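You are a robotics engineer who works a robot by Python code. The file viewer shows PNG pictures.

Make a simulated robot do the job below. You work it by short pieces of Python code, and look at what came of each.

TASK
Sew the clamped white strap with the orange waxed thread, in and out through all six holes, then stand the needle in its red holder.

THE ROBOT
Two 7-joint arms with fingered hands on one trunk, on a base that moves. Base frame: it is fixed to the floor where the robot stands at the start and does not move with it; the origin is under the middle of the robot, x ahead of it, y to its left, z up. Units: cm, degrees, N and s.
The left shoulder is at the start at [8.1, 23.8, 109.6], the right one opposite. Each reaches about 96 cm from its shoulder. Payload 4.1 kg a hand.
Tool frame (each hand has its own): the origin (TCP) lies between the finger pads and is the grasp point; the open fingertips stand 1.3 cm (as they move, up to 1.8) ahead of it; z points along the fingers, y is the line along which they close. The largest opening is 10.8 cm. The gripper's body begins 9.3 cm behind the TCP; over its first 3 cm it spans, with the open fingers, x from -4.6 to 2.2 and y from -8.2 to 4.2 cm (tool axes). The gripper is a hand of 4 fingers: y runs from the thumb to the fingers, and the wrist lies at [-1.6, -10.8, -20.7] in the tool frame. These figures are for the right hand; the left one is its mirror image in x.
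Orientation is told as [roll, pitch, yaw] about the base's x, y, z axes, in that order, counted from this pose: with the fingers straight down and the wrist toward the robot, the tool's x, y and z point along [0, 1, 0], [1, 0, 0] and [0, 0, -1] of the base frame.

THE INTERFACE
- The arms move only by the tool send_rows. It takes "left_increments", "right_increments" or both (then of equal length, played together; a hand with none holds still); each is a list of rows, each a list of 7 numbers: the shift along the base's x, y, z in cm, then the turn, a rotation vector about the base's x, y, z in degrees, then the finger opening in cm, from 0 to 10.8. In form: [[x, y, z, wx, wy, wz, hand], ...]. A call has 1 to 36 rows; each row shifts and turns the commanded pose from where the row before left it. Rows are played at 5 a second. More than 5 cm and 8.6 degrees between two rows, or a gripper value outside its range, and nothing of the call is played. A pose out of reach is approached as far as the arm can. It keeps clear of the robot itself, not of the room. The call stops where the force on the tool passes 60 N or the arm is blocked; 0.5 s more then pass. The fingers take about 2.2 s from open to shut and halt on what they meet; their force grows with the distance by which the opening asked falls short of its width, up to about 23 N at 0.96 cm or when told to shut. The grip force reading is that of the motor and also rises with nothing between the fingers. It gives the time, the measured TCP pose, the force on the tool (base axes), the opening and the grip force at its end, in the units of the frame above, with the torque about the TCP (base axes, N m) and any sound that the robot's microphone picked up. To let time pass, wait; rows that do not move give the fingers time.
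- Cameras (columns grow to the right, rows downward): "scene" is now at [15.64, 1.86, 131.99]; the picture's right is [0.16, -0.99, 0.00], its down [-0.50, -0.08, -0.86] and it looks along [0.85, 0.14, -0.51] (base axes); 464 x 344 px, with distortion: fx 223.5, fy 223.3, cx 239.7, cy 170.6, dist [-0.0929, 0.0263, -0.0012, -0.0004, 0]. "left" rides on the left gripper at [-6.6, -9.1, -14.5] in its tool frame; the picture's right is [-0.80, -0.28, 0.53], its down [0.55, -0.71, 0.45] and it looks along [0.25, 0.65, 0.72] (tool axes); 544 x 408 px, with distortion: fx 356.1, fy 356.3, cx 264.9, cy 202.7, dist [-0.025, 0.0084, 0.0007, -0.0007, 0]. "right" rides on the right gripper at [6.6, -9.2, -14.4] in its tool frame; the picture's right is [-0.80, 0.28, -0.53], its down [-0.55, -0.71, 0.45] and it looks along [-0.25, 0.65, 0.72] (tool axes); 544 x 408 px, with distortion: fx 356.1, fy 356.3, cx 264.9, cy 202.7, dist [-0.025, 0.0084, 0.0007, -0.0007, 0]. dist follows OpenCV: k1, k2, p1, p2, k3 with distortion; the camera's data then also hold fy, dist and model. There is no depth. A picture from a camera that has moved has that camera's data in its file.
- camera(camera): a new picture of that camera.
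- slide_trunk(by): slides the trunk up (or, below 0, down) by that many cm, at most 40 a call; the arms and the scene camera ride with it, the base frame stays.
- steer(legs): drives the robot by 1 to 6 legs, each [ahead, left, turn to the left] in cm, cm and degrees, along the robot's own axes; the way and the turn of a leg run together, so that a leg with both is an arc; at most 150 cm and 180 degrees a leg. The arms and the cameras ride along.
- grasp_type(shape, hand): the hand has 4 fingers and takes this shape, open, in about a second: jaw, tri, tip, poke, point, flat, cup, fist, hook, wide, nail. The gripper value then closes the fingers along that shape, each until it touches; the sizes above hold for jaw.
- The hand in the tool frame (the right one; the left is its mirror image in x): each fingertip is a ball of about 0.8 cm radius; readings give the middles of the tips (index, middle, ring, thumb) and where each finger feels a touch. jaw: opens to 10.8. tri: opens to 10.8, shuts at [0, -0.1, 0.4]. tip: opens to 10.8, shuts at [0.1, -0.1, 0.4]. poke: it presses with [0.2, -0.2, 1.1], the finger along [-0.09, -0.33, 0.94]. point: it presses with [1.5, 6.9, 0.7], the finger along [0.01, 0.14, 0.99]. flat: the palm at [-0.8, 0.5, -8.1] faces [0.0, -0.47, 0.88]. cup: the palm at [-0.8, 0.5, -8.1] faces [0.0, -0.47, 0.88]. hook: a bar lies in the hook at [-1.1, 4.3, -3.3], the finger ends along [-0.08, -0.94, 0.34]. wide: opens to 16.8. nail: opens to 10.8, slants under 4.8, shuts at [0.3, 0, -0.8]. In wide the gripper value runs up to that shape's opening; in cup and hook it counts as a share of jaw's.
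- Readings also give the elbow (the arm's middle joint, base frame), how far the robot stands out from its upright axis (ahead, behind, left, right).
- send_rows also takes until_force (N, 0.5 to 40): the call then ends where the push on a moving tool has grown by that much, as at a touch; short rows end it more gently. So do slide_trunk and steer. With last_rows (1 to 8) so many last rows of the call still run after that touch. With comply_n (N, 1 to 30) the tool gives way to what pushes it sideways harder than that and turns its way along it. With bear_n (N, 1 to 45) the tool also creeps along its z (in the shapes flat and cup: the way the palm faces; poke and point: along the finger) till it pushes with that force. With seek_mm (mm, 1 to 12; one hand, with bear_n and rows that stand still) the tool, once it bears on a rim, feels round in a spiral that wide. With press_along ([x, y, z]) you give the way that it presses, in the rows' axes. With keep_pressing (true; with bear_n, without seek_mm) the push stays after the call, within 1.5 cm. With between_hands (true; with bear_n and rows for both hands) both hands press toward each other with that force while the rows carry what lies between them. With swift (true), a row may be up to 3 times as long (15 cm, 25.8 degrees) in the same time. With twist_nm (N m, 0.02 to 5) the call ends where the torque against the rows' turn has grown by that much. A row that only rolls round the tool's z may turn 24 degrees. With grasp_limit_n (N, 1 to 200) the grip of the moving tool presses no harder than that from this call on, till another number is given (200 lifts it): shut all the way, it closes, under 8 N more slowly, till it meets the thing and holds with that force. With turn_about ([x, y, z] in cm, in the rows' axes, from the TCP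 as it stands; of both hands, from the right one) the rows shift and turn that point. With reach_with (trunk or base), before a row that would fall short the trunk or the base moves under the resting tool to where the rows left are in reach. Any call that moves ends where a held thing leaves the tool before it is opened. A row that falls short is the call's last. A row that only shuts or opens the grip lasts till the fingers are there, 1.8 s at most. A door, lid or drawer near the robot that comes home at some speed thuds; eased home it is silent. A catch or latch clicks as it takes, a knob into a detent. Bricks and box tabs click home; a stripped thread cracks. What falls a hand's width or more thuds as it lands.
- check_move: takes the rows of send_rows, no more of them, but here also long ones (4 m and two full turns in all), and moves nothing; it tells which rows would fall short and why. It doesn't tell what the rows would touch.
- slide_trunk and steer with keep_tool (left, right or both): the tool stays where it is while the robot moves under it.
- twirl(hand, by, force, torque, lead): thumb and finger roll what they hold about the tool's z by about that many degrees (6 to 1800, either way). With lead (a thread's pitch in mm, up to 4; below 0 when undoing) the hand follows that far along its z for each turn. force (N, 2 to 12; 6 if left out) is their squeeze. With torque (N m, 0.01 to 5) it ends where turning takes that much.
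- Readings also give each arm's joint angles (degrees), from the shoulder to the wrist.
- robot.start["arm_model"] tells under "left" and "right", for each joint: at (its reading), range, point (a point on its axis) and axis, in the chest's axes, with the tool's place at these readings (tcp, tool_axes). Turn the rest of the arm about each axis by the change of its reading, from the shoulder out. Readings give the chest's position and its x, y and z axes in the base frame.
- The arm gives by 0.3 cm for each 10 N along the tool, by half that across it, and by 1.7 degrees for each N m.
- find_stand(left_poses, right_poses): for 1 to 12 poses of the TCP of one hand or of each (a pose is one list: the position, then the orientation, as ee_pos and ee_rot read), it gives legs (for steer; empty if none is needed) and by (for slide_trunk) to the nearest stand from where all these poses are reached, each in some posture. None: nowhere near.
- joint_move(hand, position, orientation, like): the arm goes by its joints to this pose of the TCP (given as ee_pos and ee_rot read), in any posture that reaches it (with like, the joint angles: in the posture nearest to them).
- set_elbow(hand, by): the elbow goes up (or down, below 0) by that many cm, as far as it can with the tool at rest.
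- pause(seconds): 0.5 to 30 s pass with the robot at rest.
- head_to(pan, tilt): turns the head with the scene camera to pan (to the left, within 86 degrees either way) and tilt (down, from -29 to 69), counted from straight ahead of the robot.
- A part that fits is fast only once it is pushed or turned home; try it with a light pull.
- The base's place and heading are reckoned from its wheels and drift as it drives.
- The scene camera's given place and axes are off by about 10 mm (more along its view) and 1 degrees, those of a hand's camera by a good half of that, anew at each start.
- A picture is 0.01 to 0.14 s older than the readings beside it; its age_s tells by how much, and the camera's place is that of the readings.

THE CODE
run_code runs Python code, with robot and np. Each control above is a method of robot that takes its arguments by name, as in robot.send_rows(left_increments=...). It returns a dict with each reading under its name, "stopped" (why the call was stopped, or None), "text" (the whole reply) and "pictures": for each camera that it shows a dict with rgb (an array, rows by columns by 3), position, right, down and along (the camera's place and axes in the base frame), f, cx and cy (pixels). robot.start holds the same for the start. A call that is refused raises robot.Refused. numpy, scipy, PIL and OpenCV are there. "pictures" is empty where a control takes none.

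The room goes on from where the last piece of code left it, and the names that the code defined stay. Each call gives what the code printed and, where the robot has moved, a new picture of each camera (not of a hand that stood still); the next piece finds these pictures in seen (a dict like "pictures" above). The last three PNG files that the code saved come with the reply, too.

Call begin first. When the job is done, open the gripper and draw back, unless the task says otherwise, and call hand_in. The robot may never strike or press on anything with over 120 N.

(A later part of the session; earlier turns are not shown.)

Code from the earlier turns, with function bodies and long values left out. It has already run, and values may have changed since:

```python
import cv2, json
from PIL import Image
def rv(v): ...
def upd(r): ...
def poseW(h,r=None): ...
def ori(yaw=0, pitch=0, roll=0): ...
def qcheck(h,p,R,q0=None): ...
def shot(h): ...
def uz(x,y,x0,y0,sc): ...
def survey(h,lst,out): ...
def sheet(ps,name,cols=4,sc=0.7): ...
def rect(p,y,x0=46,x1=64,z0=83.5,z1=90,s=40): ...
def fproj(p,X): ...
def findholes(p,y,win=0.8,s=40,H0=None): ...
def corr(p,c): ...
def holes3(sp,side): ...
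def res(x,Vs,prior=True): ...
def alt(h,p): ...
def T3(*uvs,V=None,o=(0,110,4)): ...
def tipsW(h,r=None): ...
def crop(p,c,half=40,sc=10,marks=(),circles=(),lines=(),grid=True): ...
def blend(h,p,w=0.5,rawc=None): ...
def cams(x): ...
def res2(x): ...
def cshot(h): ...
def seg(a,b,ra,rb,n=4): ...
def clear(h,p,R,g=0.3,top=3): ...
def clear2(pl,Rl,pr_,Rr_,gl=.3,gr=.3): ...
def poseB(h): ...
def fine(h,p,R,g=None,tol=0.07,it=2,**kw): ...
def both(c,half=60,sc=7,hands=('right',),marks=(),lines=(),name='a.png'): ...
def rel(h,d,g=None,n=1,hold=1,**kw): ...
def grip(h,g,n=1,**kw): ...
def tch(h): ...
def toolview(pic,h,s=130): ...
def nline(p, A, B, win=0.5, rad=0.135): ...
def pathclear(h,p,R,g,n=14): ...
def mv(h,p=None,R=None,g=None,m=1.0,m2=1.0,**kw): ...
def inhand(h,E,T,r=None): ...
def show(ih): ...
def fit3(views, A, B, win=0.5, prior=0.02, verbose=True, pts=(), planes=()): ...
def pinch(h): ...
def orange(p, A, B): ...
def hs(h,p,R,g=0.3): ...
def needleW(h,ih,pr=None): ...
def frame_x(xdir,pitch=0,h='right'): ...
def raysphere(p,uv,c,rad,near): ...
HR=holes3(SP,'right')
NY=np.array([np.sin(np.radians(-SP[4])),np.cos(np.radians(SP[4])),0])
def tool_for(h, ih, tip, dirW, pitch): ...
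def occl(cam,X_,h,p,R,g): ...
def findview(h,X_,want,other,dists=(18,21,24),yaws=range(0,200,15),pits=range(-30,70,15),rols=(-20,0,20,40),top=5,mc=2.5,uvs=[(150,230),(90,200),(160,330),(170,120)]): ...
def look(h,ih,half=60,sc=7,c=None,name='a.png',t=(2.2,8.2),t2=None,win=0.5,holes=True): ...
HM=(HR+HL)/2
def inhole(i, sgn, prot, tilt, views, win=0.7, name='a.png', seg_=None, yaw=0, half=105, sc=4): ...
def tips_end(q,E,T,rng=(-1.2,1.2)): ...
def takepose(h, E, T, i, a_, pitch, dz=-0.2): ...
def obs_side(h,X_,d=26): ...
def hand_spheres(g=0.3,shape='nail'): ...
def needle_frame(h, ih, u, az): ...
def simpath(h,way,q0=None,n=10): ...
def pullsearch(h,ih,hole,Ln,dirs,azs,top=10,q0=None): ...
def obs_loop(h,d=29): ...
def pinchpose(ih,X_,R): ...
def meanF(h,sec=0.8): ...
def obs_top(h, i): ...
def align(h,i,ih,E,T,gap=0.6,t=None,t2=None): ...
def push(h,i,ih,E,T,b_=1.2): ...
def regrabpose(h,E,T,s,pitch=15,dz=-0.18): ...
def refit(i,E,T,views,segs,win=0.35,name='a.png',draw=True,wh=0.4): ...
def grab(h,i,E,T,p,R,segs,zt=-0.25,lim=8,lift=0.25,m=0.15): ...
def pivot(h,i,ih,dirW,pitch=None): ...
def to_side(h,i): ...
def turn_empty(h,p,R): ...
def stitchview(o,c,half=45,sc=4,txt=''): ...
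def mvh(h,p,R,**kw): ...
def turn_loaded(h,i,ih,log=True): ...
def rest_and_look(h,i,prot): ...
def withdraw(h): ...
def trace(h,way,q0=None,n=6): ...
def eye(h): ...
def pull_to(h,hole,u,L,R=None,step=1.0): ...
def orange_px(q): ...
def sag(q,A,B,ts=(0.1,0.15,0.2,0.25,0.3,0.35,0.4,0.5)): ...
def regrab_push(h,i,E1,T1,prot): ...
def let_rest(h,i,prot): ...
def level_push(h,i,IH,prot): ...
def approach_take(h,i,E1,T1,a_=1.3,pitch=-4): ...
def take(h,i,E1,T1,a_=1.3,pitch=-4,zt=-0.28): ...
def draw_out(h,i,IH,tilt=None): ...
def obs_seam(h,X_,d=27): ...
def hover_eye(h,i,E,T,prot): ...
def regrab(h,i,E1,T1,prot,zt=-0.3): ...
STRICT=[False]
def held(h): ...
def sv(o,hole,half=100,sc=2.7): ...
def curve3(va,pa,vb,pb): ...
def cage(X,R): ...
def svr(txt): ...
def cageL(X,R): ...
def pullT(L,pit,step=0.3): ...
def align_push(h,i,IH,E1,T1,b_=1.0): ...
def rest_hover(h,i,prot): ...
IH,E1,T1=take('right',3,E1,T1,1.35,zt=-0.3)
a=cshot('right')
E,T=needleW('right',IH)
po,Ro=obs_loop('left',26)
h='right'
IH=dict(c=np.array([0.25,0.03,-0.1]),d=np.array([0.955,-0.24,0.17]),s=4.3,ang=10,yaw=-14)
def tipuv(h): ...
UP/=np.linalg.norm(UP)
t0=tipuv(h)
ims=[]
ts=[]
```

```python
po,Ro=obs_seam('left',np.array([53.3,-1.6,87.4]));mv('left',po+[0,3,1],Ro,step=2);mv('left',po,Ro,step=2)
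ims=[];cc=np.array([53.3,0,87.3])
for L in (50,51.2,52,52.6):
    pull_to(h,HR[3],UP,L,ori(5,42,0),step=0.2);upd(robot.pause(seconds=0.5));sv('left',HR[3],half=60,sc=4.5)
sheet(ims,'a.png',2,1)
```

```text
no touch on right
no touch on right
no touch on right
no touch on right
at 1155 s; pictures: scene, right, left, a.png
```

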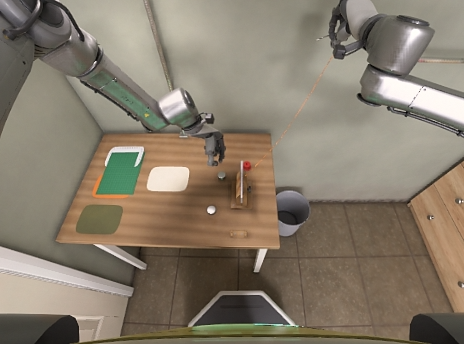

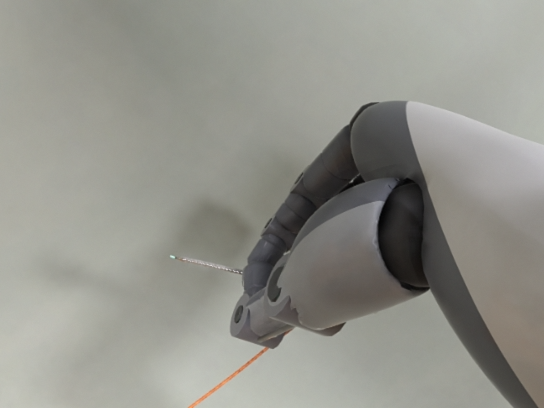

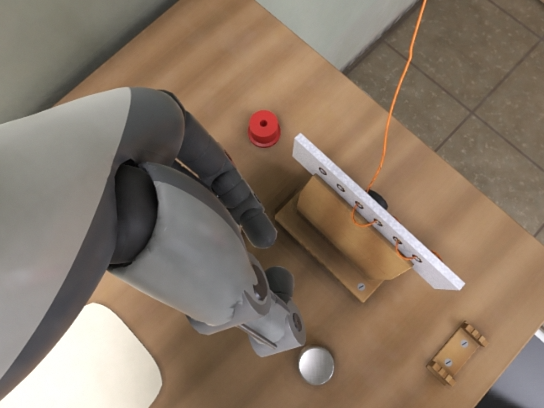

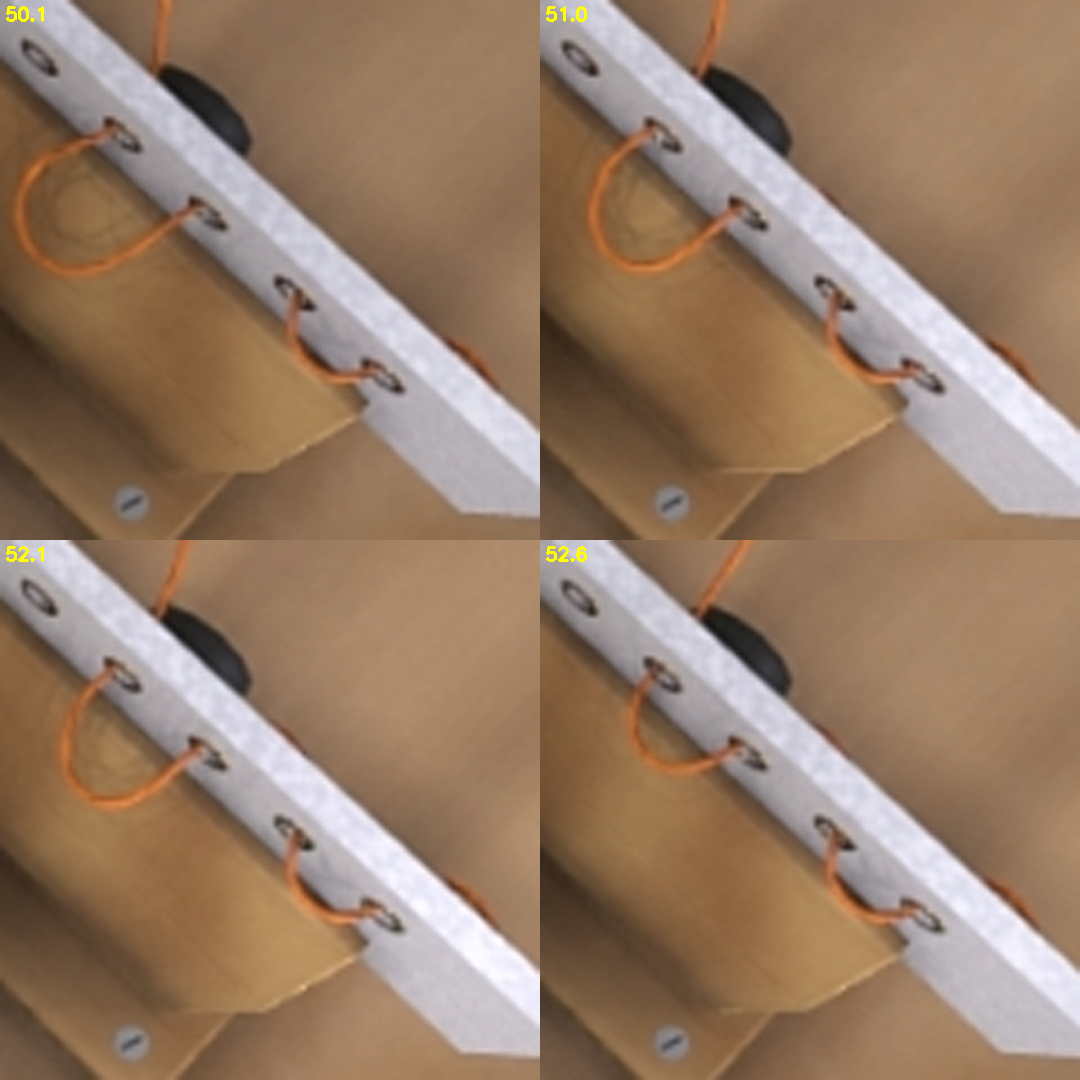

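```python
ims=[]
for L in (53.1,53.6):
    pull_to(h,HR[3],UP,L,ori(5,42,0),step=0.12);upd(robot.pause(seconds=0.7));sv('left',HR[3],half=60,sc=6)
sheet(ims,'a.png',2,1)
```

```text
no touch on right
no touch on right
at 1161 s; pictures: scene, right, a.png
```

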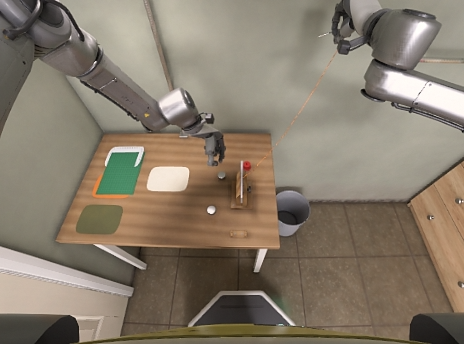

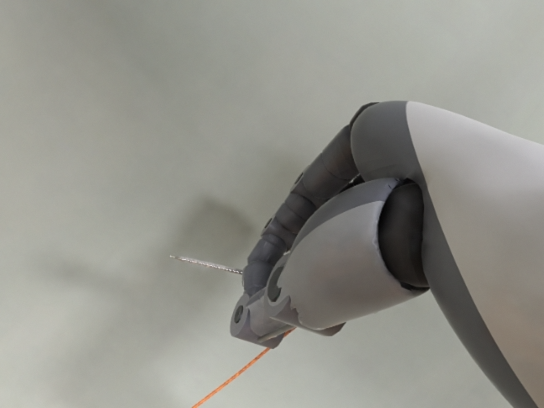

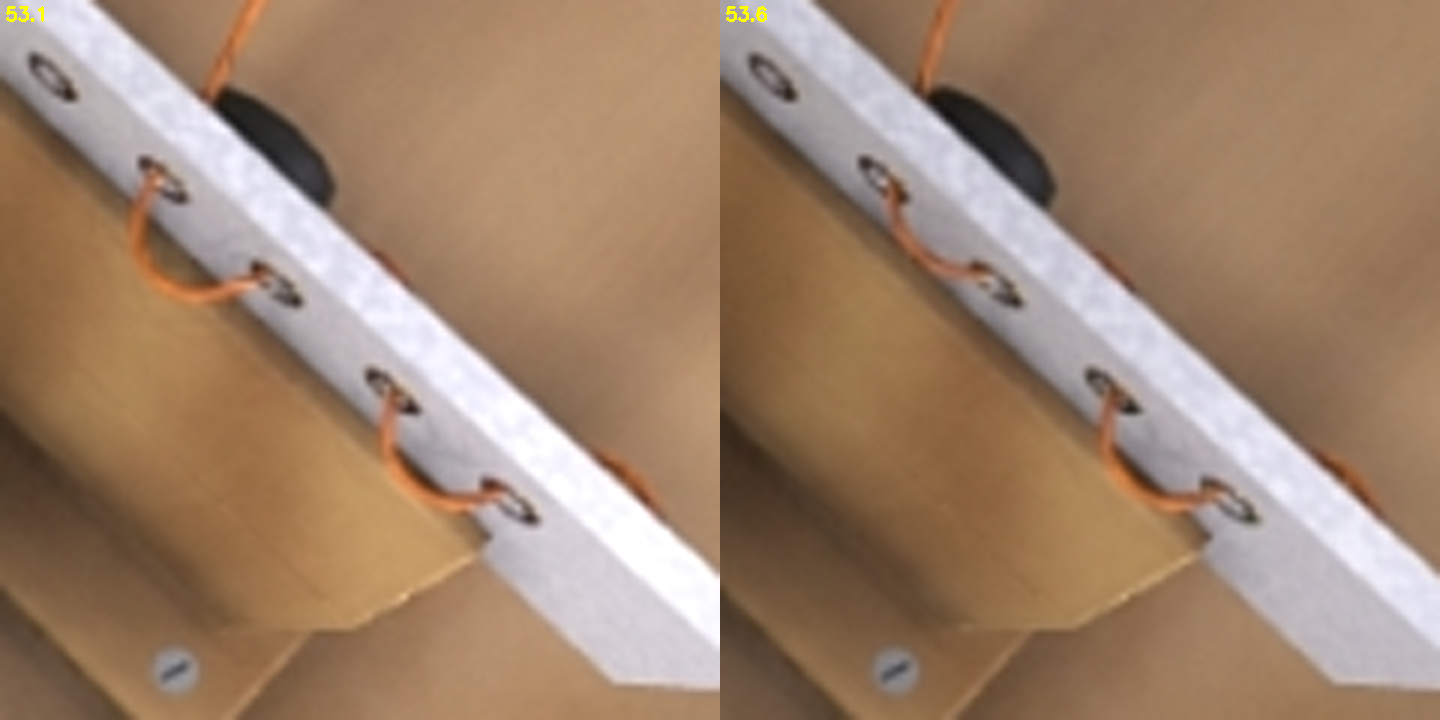

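```python
pull_to(h,HR[3],UP,48,ori(5,40,0),step=0.7)
mvh(h,[70,-16,110],ori(5,28,0),step=1.0);mvh(h,[70,-14,97],ori(5,18,0),step=1.0);mvh(h,[67,-13,90],ori(0,18,0),step=1.0)
pre=tool_for(h,IH,HR[4]-NY*2.3,NY,18);print(clear(h,*pre))
mvh(h,pre[0]+[2,-3,0.5],pre[1],step=1.0,astep=3);mvh(h,*pre,step=0.7)
po,Ro=obs_top('left',4);mv('left',po+[0,2,1],Ro,step=1.5);mv('left',po,Ro,step=1.5,m=0.8)
IH,E1,T1,a,b=look('right',IH,t=(8.5-IH['s']+1.1,8.1),win=0.7)
```

```text
no touch on right
[(4.22, 'clamp'), (4.32, 'knob'), (4.78, 'clampT')]
  view 25.6 [0.09 0.25];  view 24.2 [-0.06 -0.25];
  view 25.9 [0. 0.];  view 24.0 [0. 0.];
c [ 0.24  0.02 -0.1 ] d [ 0.92 -0.23  0.32] s 4.25 ang 19.5 yaw -13.1 tip [58.42 -3.02 86.63] dir [ 0.07  0.99 -0.15]
at 1178 s; pictures: scene, right, left, a.png
```

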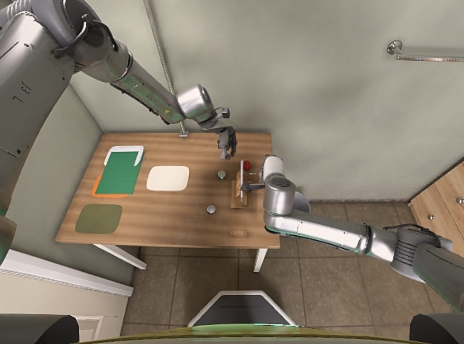

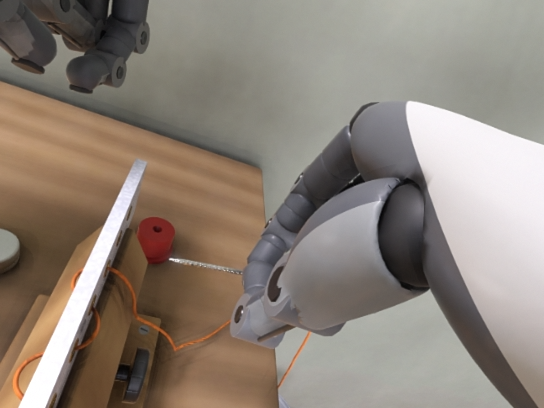

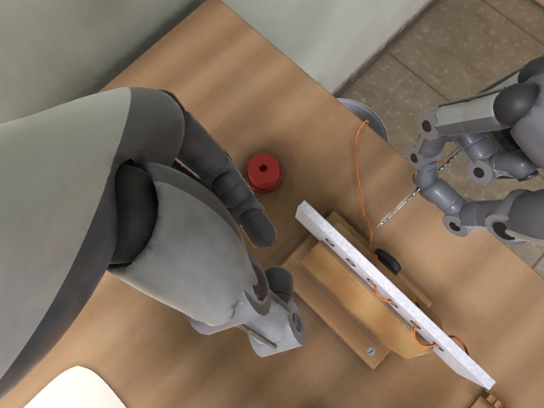

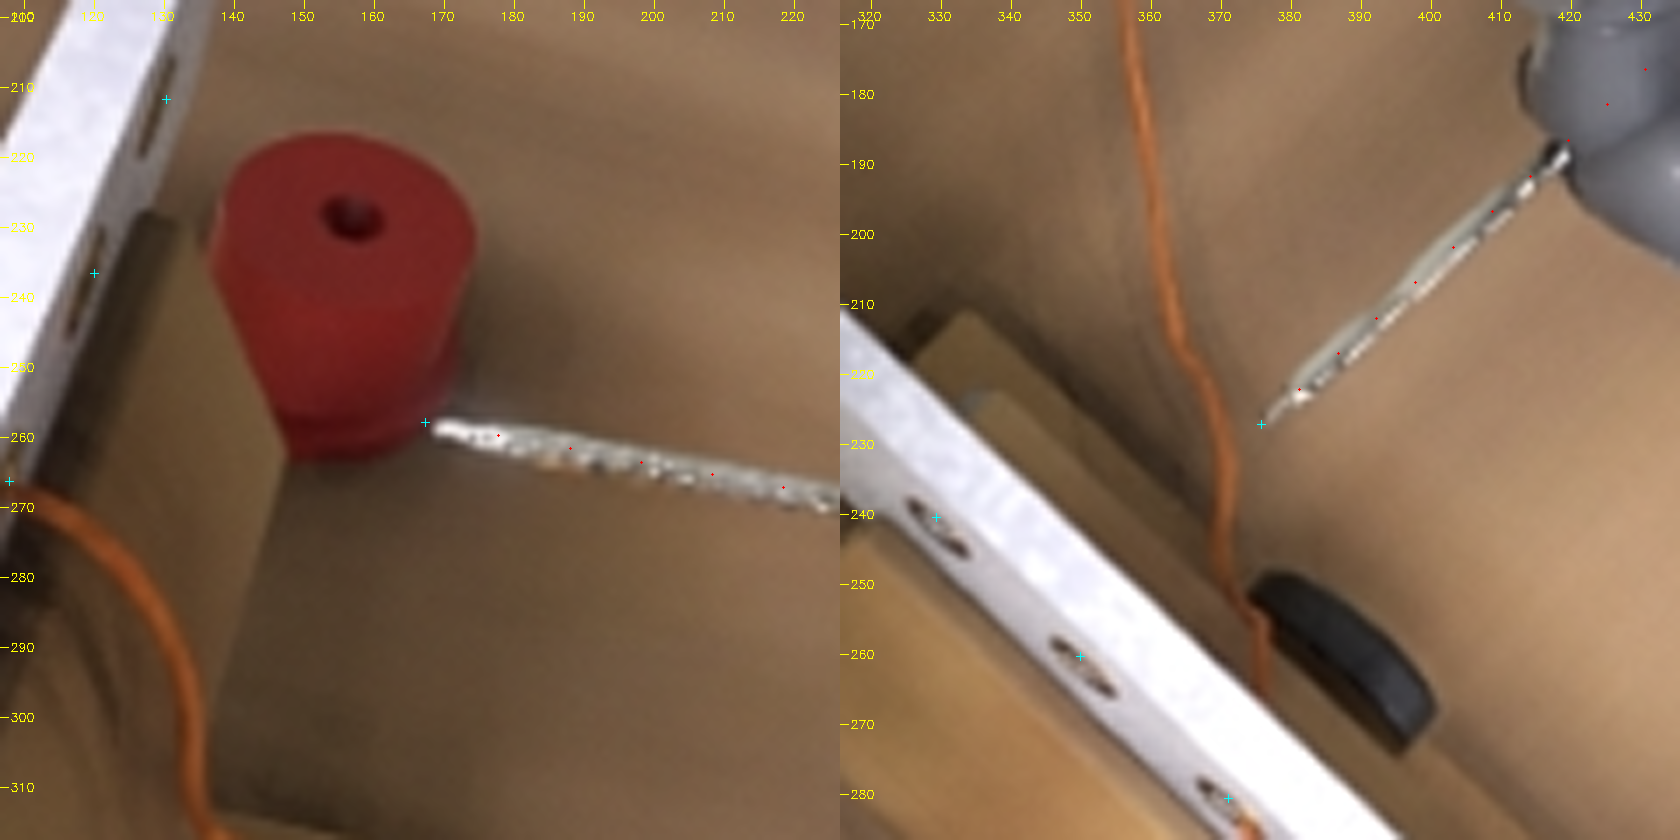

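```python
IH['s']-=0.05
pre=tool_for(h,IH,HR[4]-NY*1.6,NY,18);mv(h,*pre,step=0.5,astep=2)
IH,E1,T1,a,b=look('right',IH,t=(8.5-IH['s']+1.1,8.1),win=0.5)
for k in range(4):
    IH,E1,T1,err=align(h,4,IH,E1,T1)
    if np.hypot(err[0],err[2])<(0.085 if k==0 else 0.115): break
for yaw in (0,6,11):
  for tilt in (0,-6,-10):
    dW=rv([0,0,yaw])@NY*np.cos(np.radians(tilt))+[0,0,np.sin(np.radians(tilt))]
    print(yaw,tilt,[clear(h,*tool_for(h,IH,HM[4]+dW*(0.34+pr),dW,18),1.25,1)[0] for pr in (2.0,2.3,2.6)])
```

```text
view 28.9 [0.04 0.04];  view 24.9 [0.06 0.09];
  view 28.9 [0.   0.01];  view 24.9 [0. 0.];
c [ 0.24 -0.   -0.1 ] d [ 0.92 -0.24  0.31] s 4.20 ang 18.8 yaw -14.0 tip [58.28 -2.35 87.41] dir [0.   1.   0.01]
  view 29.1 [0.08 0.06];  view 26.5 [-0.01 -0.01];
  view 29.1 [ 0.03 -0.01];  view 26.6 [-0.01  0.  ];
c [ 0.21 -0.03 -0.06] d [ 0.91 -0.24  0.33] s 4.20 ang 19.8 yaw -13.8 tip [58.27 -1.23 87.36] dir [ 0.01  1.   -0.01]
err [-0.02  0.08 -0.04]
0 0 [(0.03, 'strap'), (-0.27, 'strap'), (-0.57, 'strap')]
0 -6 [(-0.03, 'strap'), (-0.33, 'strap'), (-0.63, 'strap')]
0 -10 [(-0.08, 'strap'), (-0.38, 'strap'), (-0.67, 'strap')]
6 0 [(0.45, 'strap'), (0.15, 'strap'), (-0.14, 'strap')]
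6 -6 [(0.39, 'strap'), (0.09, 'strap'), (-0.2, 'strap')]
6 -10 [(0.34, 'strap'), (0.04, 'strap'), (-0.25, 'strap')]
11 0 [(0.79, 'strap'), (0.49, 'strap'), (0.2, 'strap')]
11 -6 [(0.72, 'strap'), (0.43, 'strap'), (0.14, 'strap')]
11 -10 [(0.67, 'strap'), (0.38, 'strap'), (0.09, 'strap')]
at 1180 s; pictures: scene, right, a.png
```

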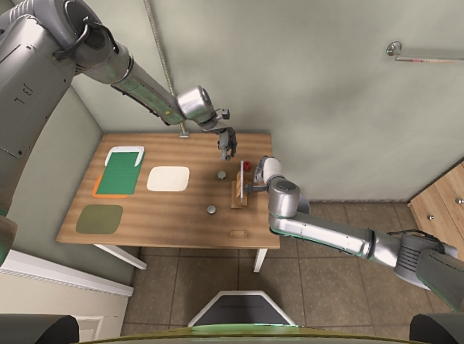

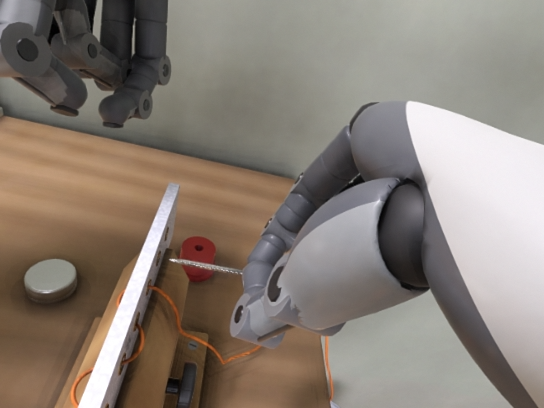

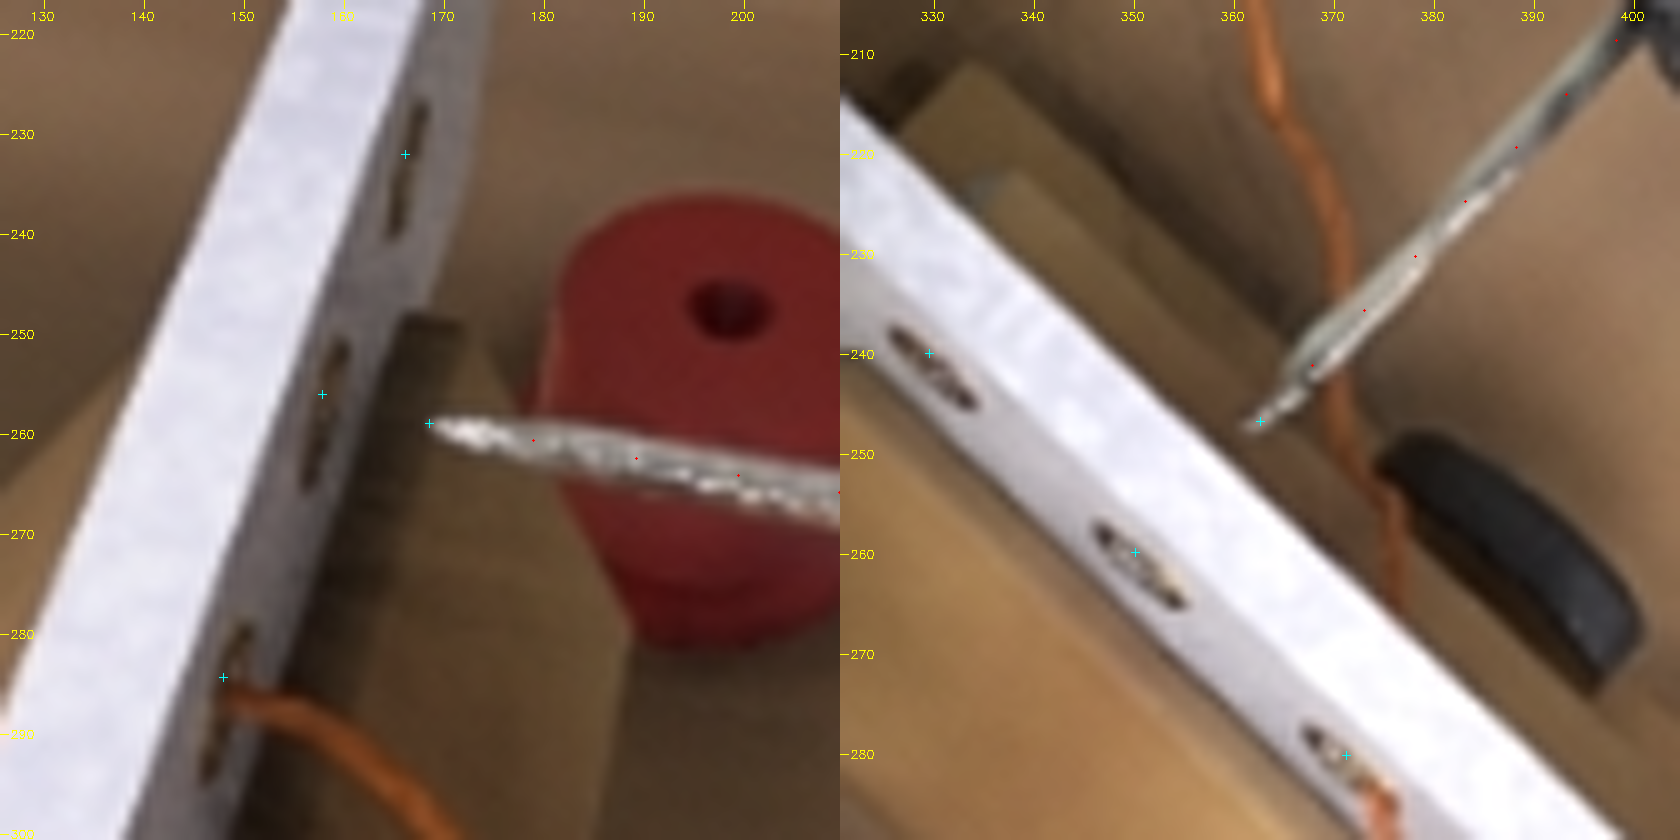

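```python
import inspect
r=rel('right',NY*2.0,n=7,until_force=2.5);print(r['stopped']);held('right');tch('right')
E1,T1=needleW('right',IH);print(E1,T1)
a=cshot('right');b=cshot('left')
sheet([crop(q,fproj(q,HM[4])[0],70,6,lines=[(E1,T1)],marks=[T1]) for q in (a,b)],'b.png',2,1)
```

```text
None
right tips [0.35, 0.56, -0.67] [0.41, -0.53, -0.96] touch [[0.11, 0.18, -0.29], None, None, None] w 0.0 gf 3.4 F [ 0.08 -0.82  1.1 ] mean None
[58.09 -7.68 87.47] [58.18  0.82 87.41]
at 1182 s; pictures: scene, right, b.png
```

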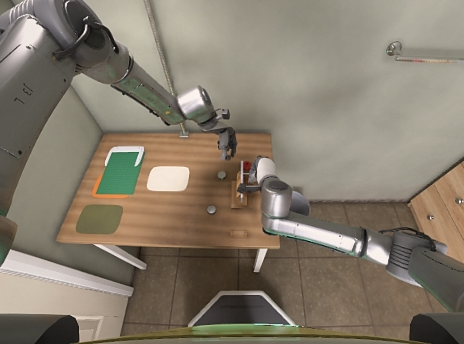

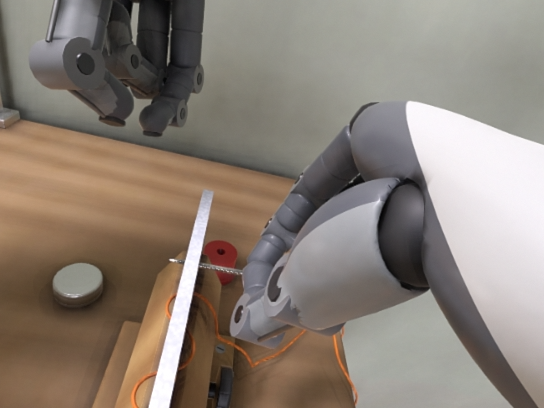

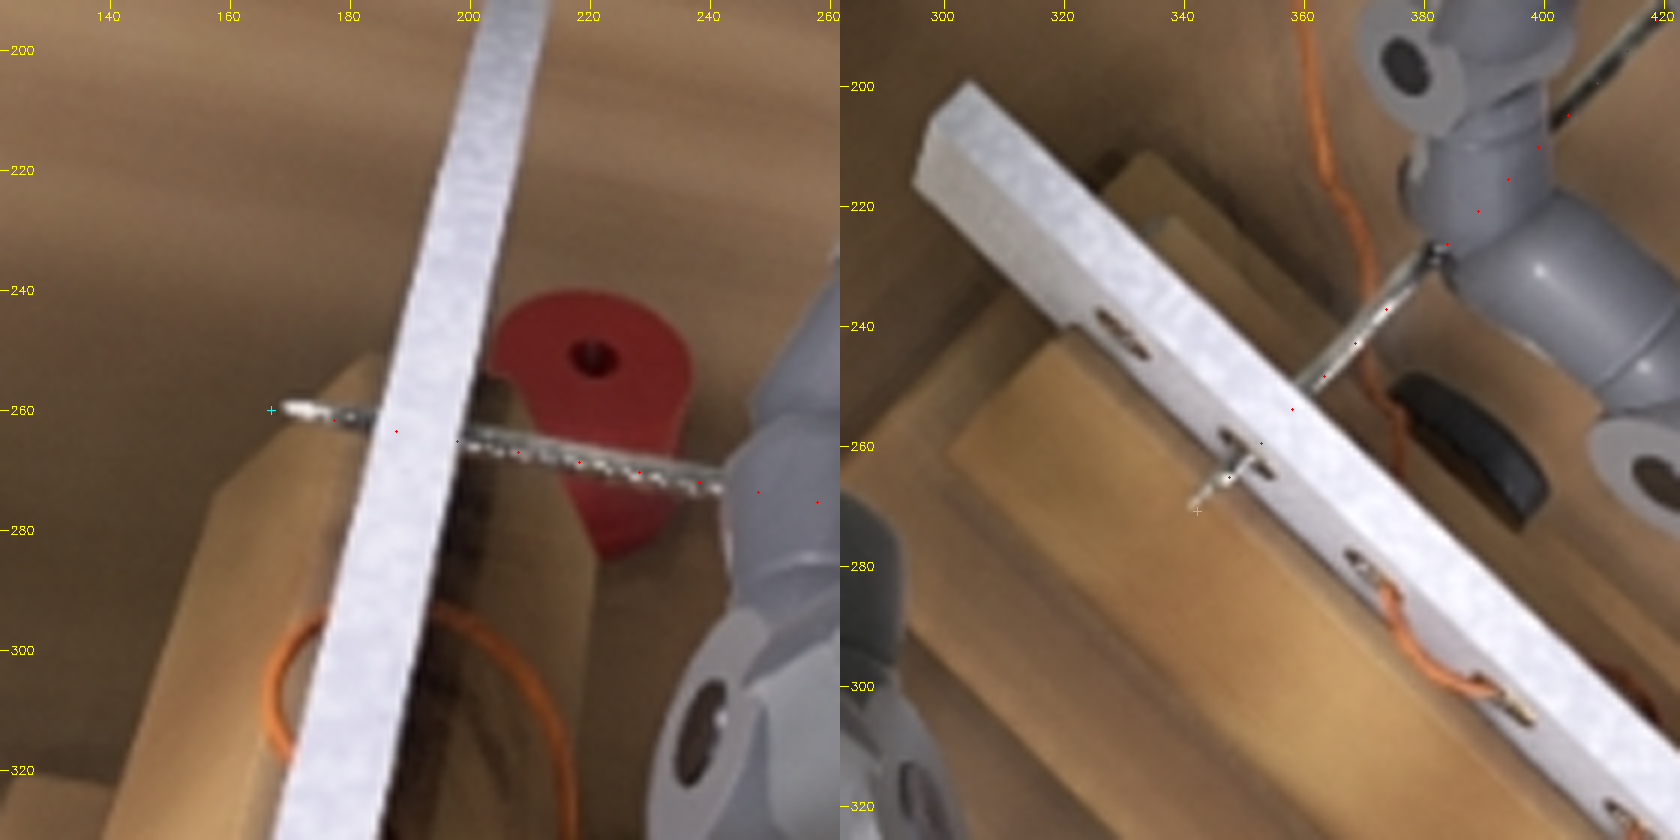

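```python
dW=rv([0,0,11])@NY; r=pivot('right',4,IH,dW);print(r['stopped']);tch('right')
E1,T1=needleW('right',IH)
a=cshot('right');b=cshot('left')
E1,T1=refit(4,E1,T1,[a,b],[(5.3,8.1),(5.3,8.1)],name='b.png');ih=inhand('right',E1,T1);print(show(ih))
p,R=poseW('right');d=(T1-E1)/8.5
print([clear('right',p+d*t,R,0.3,1)[0] for t in (0,0.5,1,1.3,1.5,1.7)])
```

```text
no touch on right
None
right tips [0.43, 0.43, -0.71] [0.41, -0.53, -0.96] touch None w 0.0 gf 3.9 F [ 0.1  -0.01 -0.5 ] mean None
  view 19.3 [-0.04  0.01];  view 17.7 [0.05 0.08];
  view 19.3 [0. 0.];  view 17.7 [0.   0.01];
tilt -0.6 yaw 11.7 off hole [-0.13  0.   -0.02] prot 0.85
c [ 0.25 -0.02 -0.16] d [ 0.91 -0.25  0.34] s 4.20 ang 20.3 yaw -14.5
[(1.93, 'strap'), (1.44, 'strap'), (0.95, 'strap'), (0.65, 'strap'), (0.46, 'strap'), (0.26, 'strap')]
at 1183 s; pictures: scene, right, b.png
```

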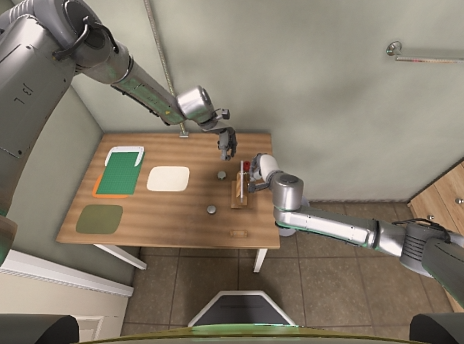

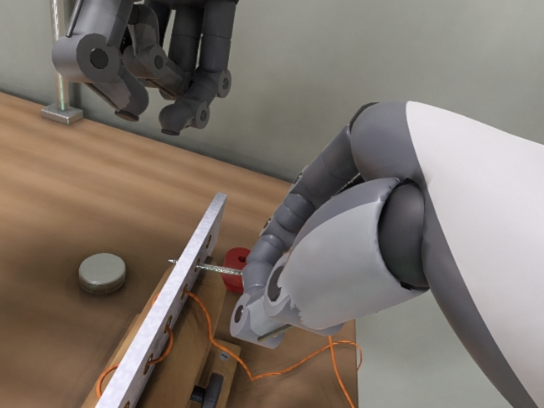

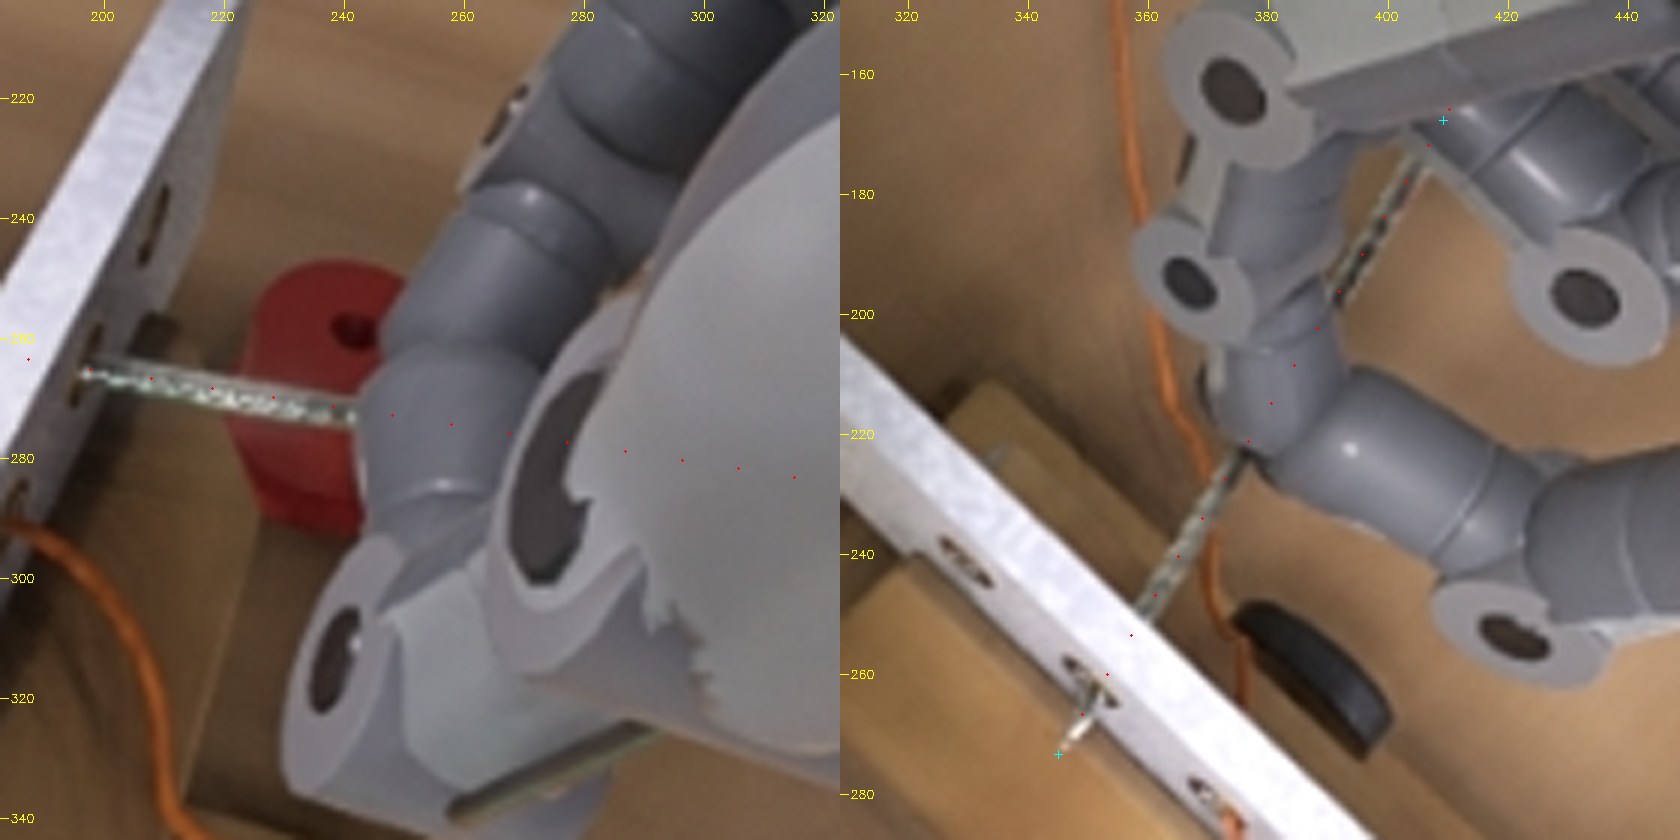

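```python
IH=ih
r=rel('right',d*1.5+[0.04,0,0],n=6,until_force=2.5);print(r['stopped']);tch('right')
E1,T1=needleW('right',IH)
a=cshot('right');b=cshot('left')
E1,T1=refit(4,E1,T1,[a,b],[(5.3,8.1),(5.3,8.1)],name='b.png');ih=inhand('right',E1,T1);print(show(ih))
```

```text
None
right tips [0.43, 0.43, -0.71] [0.41, -0.53, -0.96] touch [[-0.01, -0.01, -0.11], None, None, None] w 0.0 gf 3.7 F [-0.65 -0.31  0.3 ] mean None
  view 19.9 [0.11 0.05];  view 18.5 [-0.01  0.06];
  view 19.7 [0.01 0.01];  view 18.7 [-0.01  0.  ];
tilt 1.9 yaw 13.1 off hole [-0.09  0.   -0.09] prot 2.26
c [ 0.19 -0.05  0.01] d [ 0.92 -0.26  0.29] s 4.19 ang 17.3 yaw -15.2
at 1185 s; pictures: scene, right, b.png
```

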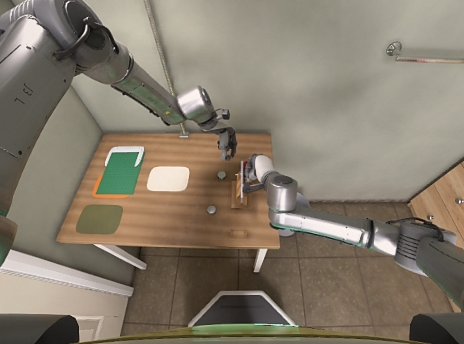

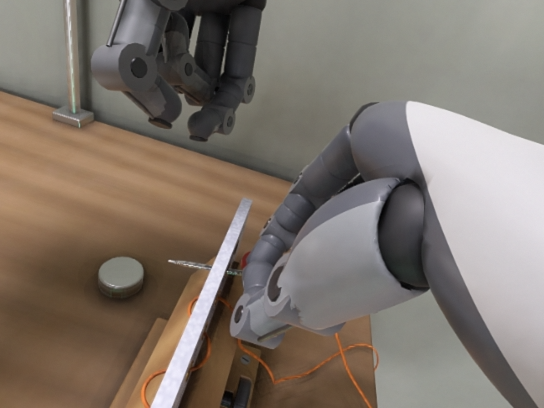

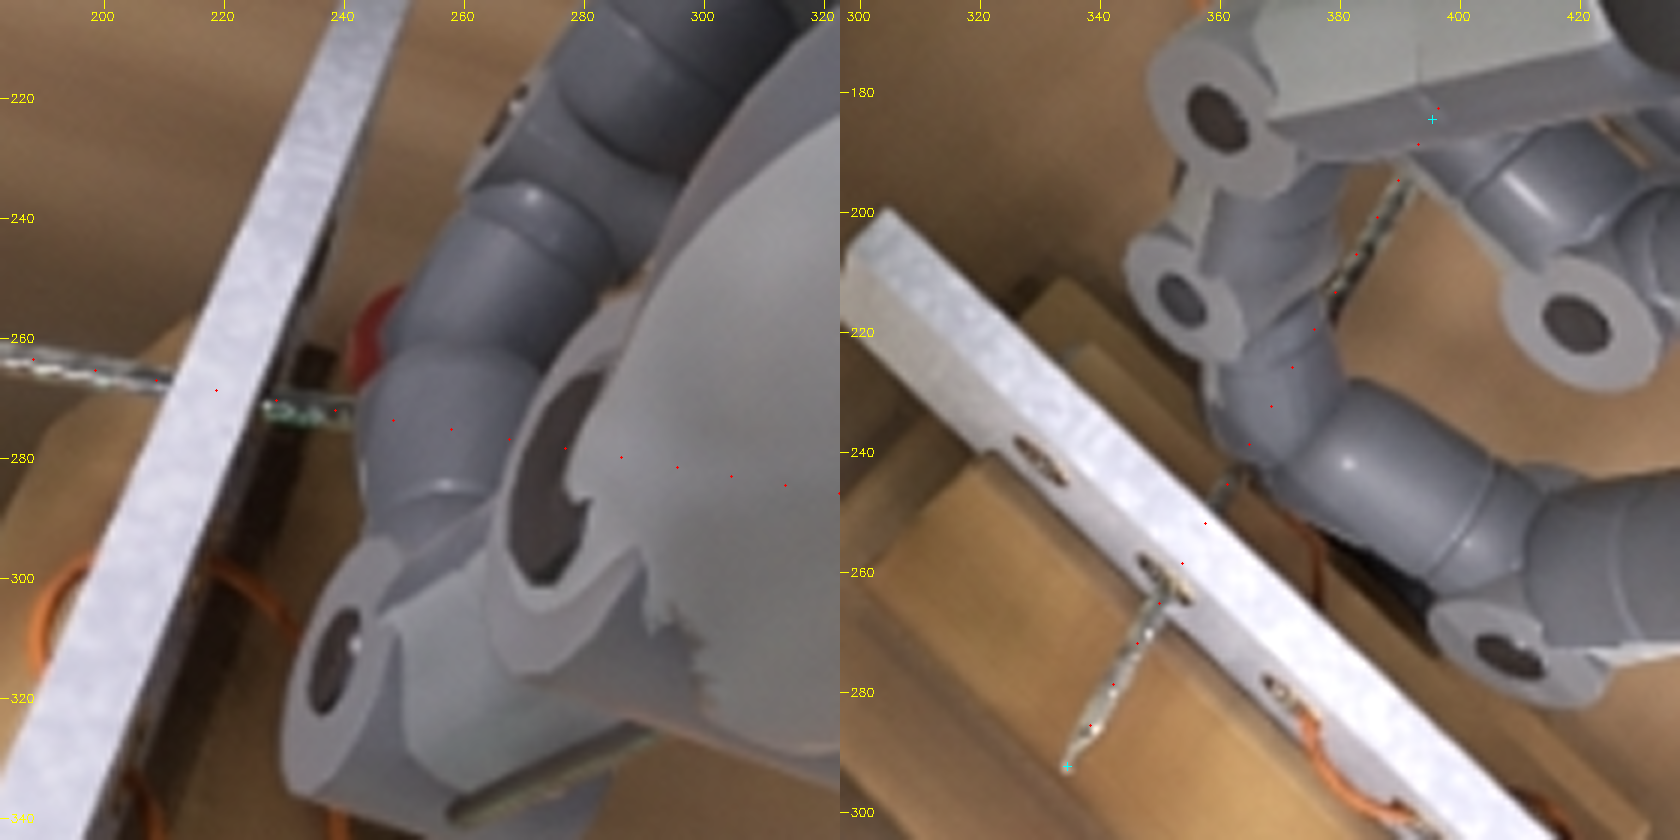

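```python
prot=2.3;i=4;h='right';o='left';sgn=1
grip(h,1.25,1);upd(robot.pause(seconds=0.8));tch(h)
rel(h,[0.05,-sgn*0.4,1.0],hold=0,g=1.3);rel(h,[0.05,-sgn*0.5,0.1],hold=1)
a=cshot(h);b=cshot(o);t0=8.5-prot+0.5
E1,T1=inhole(i,sgn,prot,23,[a,b],seg_=[(t0,8.2),(t0,8.2)],half=80,sc=5,win=0.9,name='a.png',yaw=6)
```

```text
right tips [0.21, 1.46, -0.73] [0.12, -1.54, -0.89] touch None w 1.22 gf 0.0 F [-0.03 -0.2   0.1 ] mean [-0.3  -0.08  0.16]
  view 22.8 [0.24 0.49];  view 28.0 [0.25 0.55];
  view 25.5 [0.01 0.  ];  view 27.4 [0. 0.];
tilt 21.4 yaw 19.5 off hole [-0.07  0.   -0.03]
at 1188 s; pictures: scene, right, a.png
```

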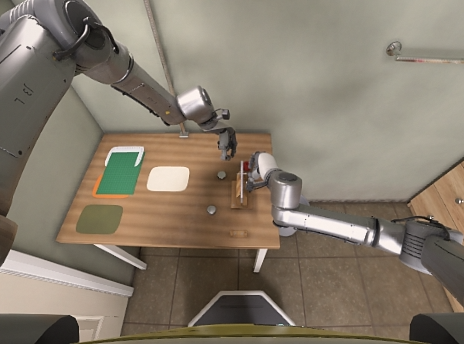

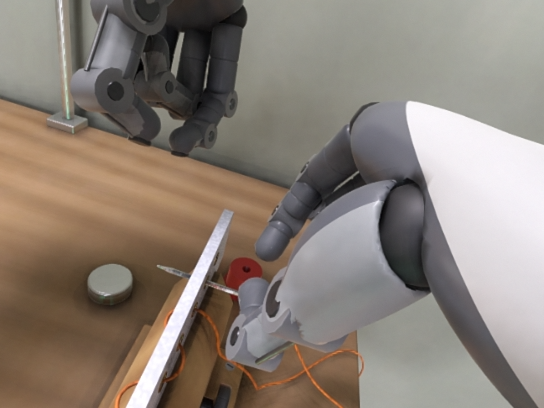

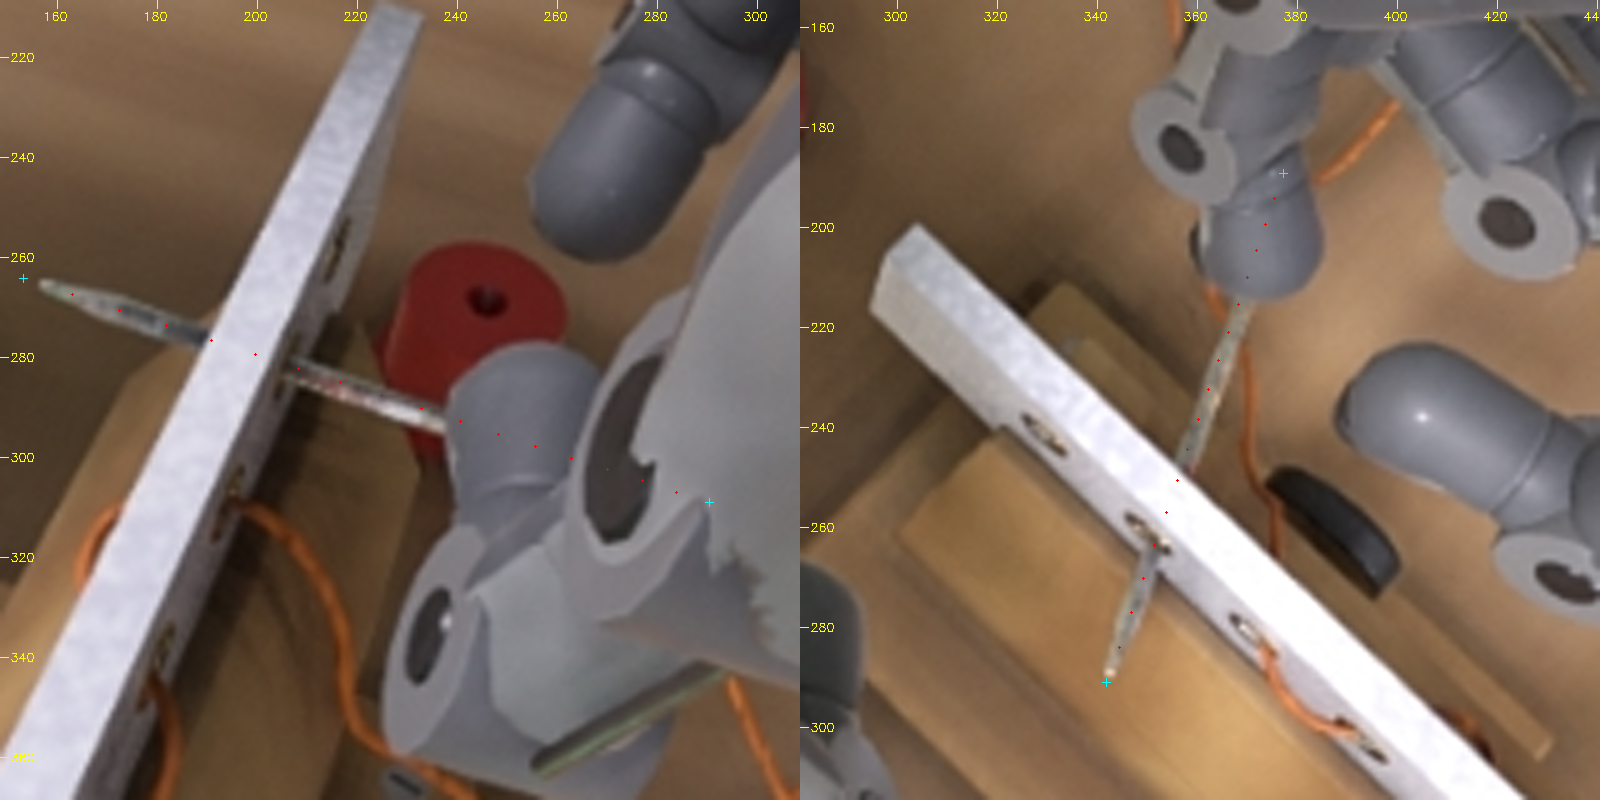

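```python
d=(T1-E1)/8.5;E1=E1-0.17*d;T1=T1-0.17*d;prot=2.13
p2,R2=regrabpose(h,E1,T1,7.45,dz=-0.22);print(p2,clear(h,p2,R2,1.3));print(trace(h,[(p2-1.6*R2[:,2],R2),(p2,R2)]))
E1,T1=hover_eye(h,i,E1,T1,prot)
```

```text
[59.84 -4.89 85.12] [(1.93, 'clamp'), (2.03, 'knob'), (2.88, 'clampT')]
[60. -6. 86.] q [ 27.  39. -66.  90.  -8. -16.  95.] margin 45 err 0.0 q6 [-46, -40, -34, -28, -22, -16] el [ 26. -45. 109.] [(3.45, 'clamp')]
[60. -5. 85.] q [ 25.  36. -64.  88.  -5. -16.  89.] margin 54 err 0.0 q6 [-16, -16, -16, -16, -16, -16] el [ 25. -43. 108.] [(1.92, 'clamp')]
[ 25.22  35.53 -63.94  88.36  -4.84 -16.15  89.41]
[(1.93, 'clamp'), (2.03, 'knob'), (2.88, 'clampT')]
  view 28.6 [ 0.1 -0. ];  view 22.2 [0.19 0.06];
  view 28.5 [ 0.01 -0.01];  view 22.2 [-0.01  0.03];
tilt 22.9 yaw 17.4 off hole [-0.08  0.    0.05] prot 1.96
c [ 0.02 -0.16  1.18] d [0.98 0.02 0.18] s 7.59 ang 10.2 yaw 1.1
at 1191 s; pictures: scene, right, b.png
```

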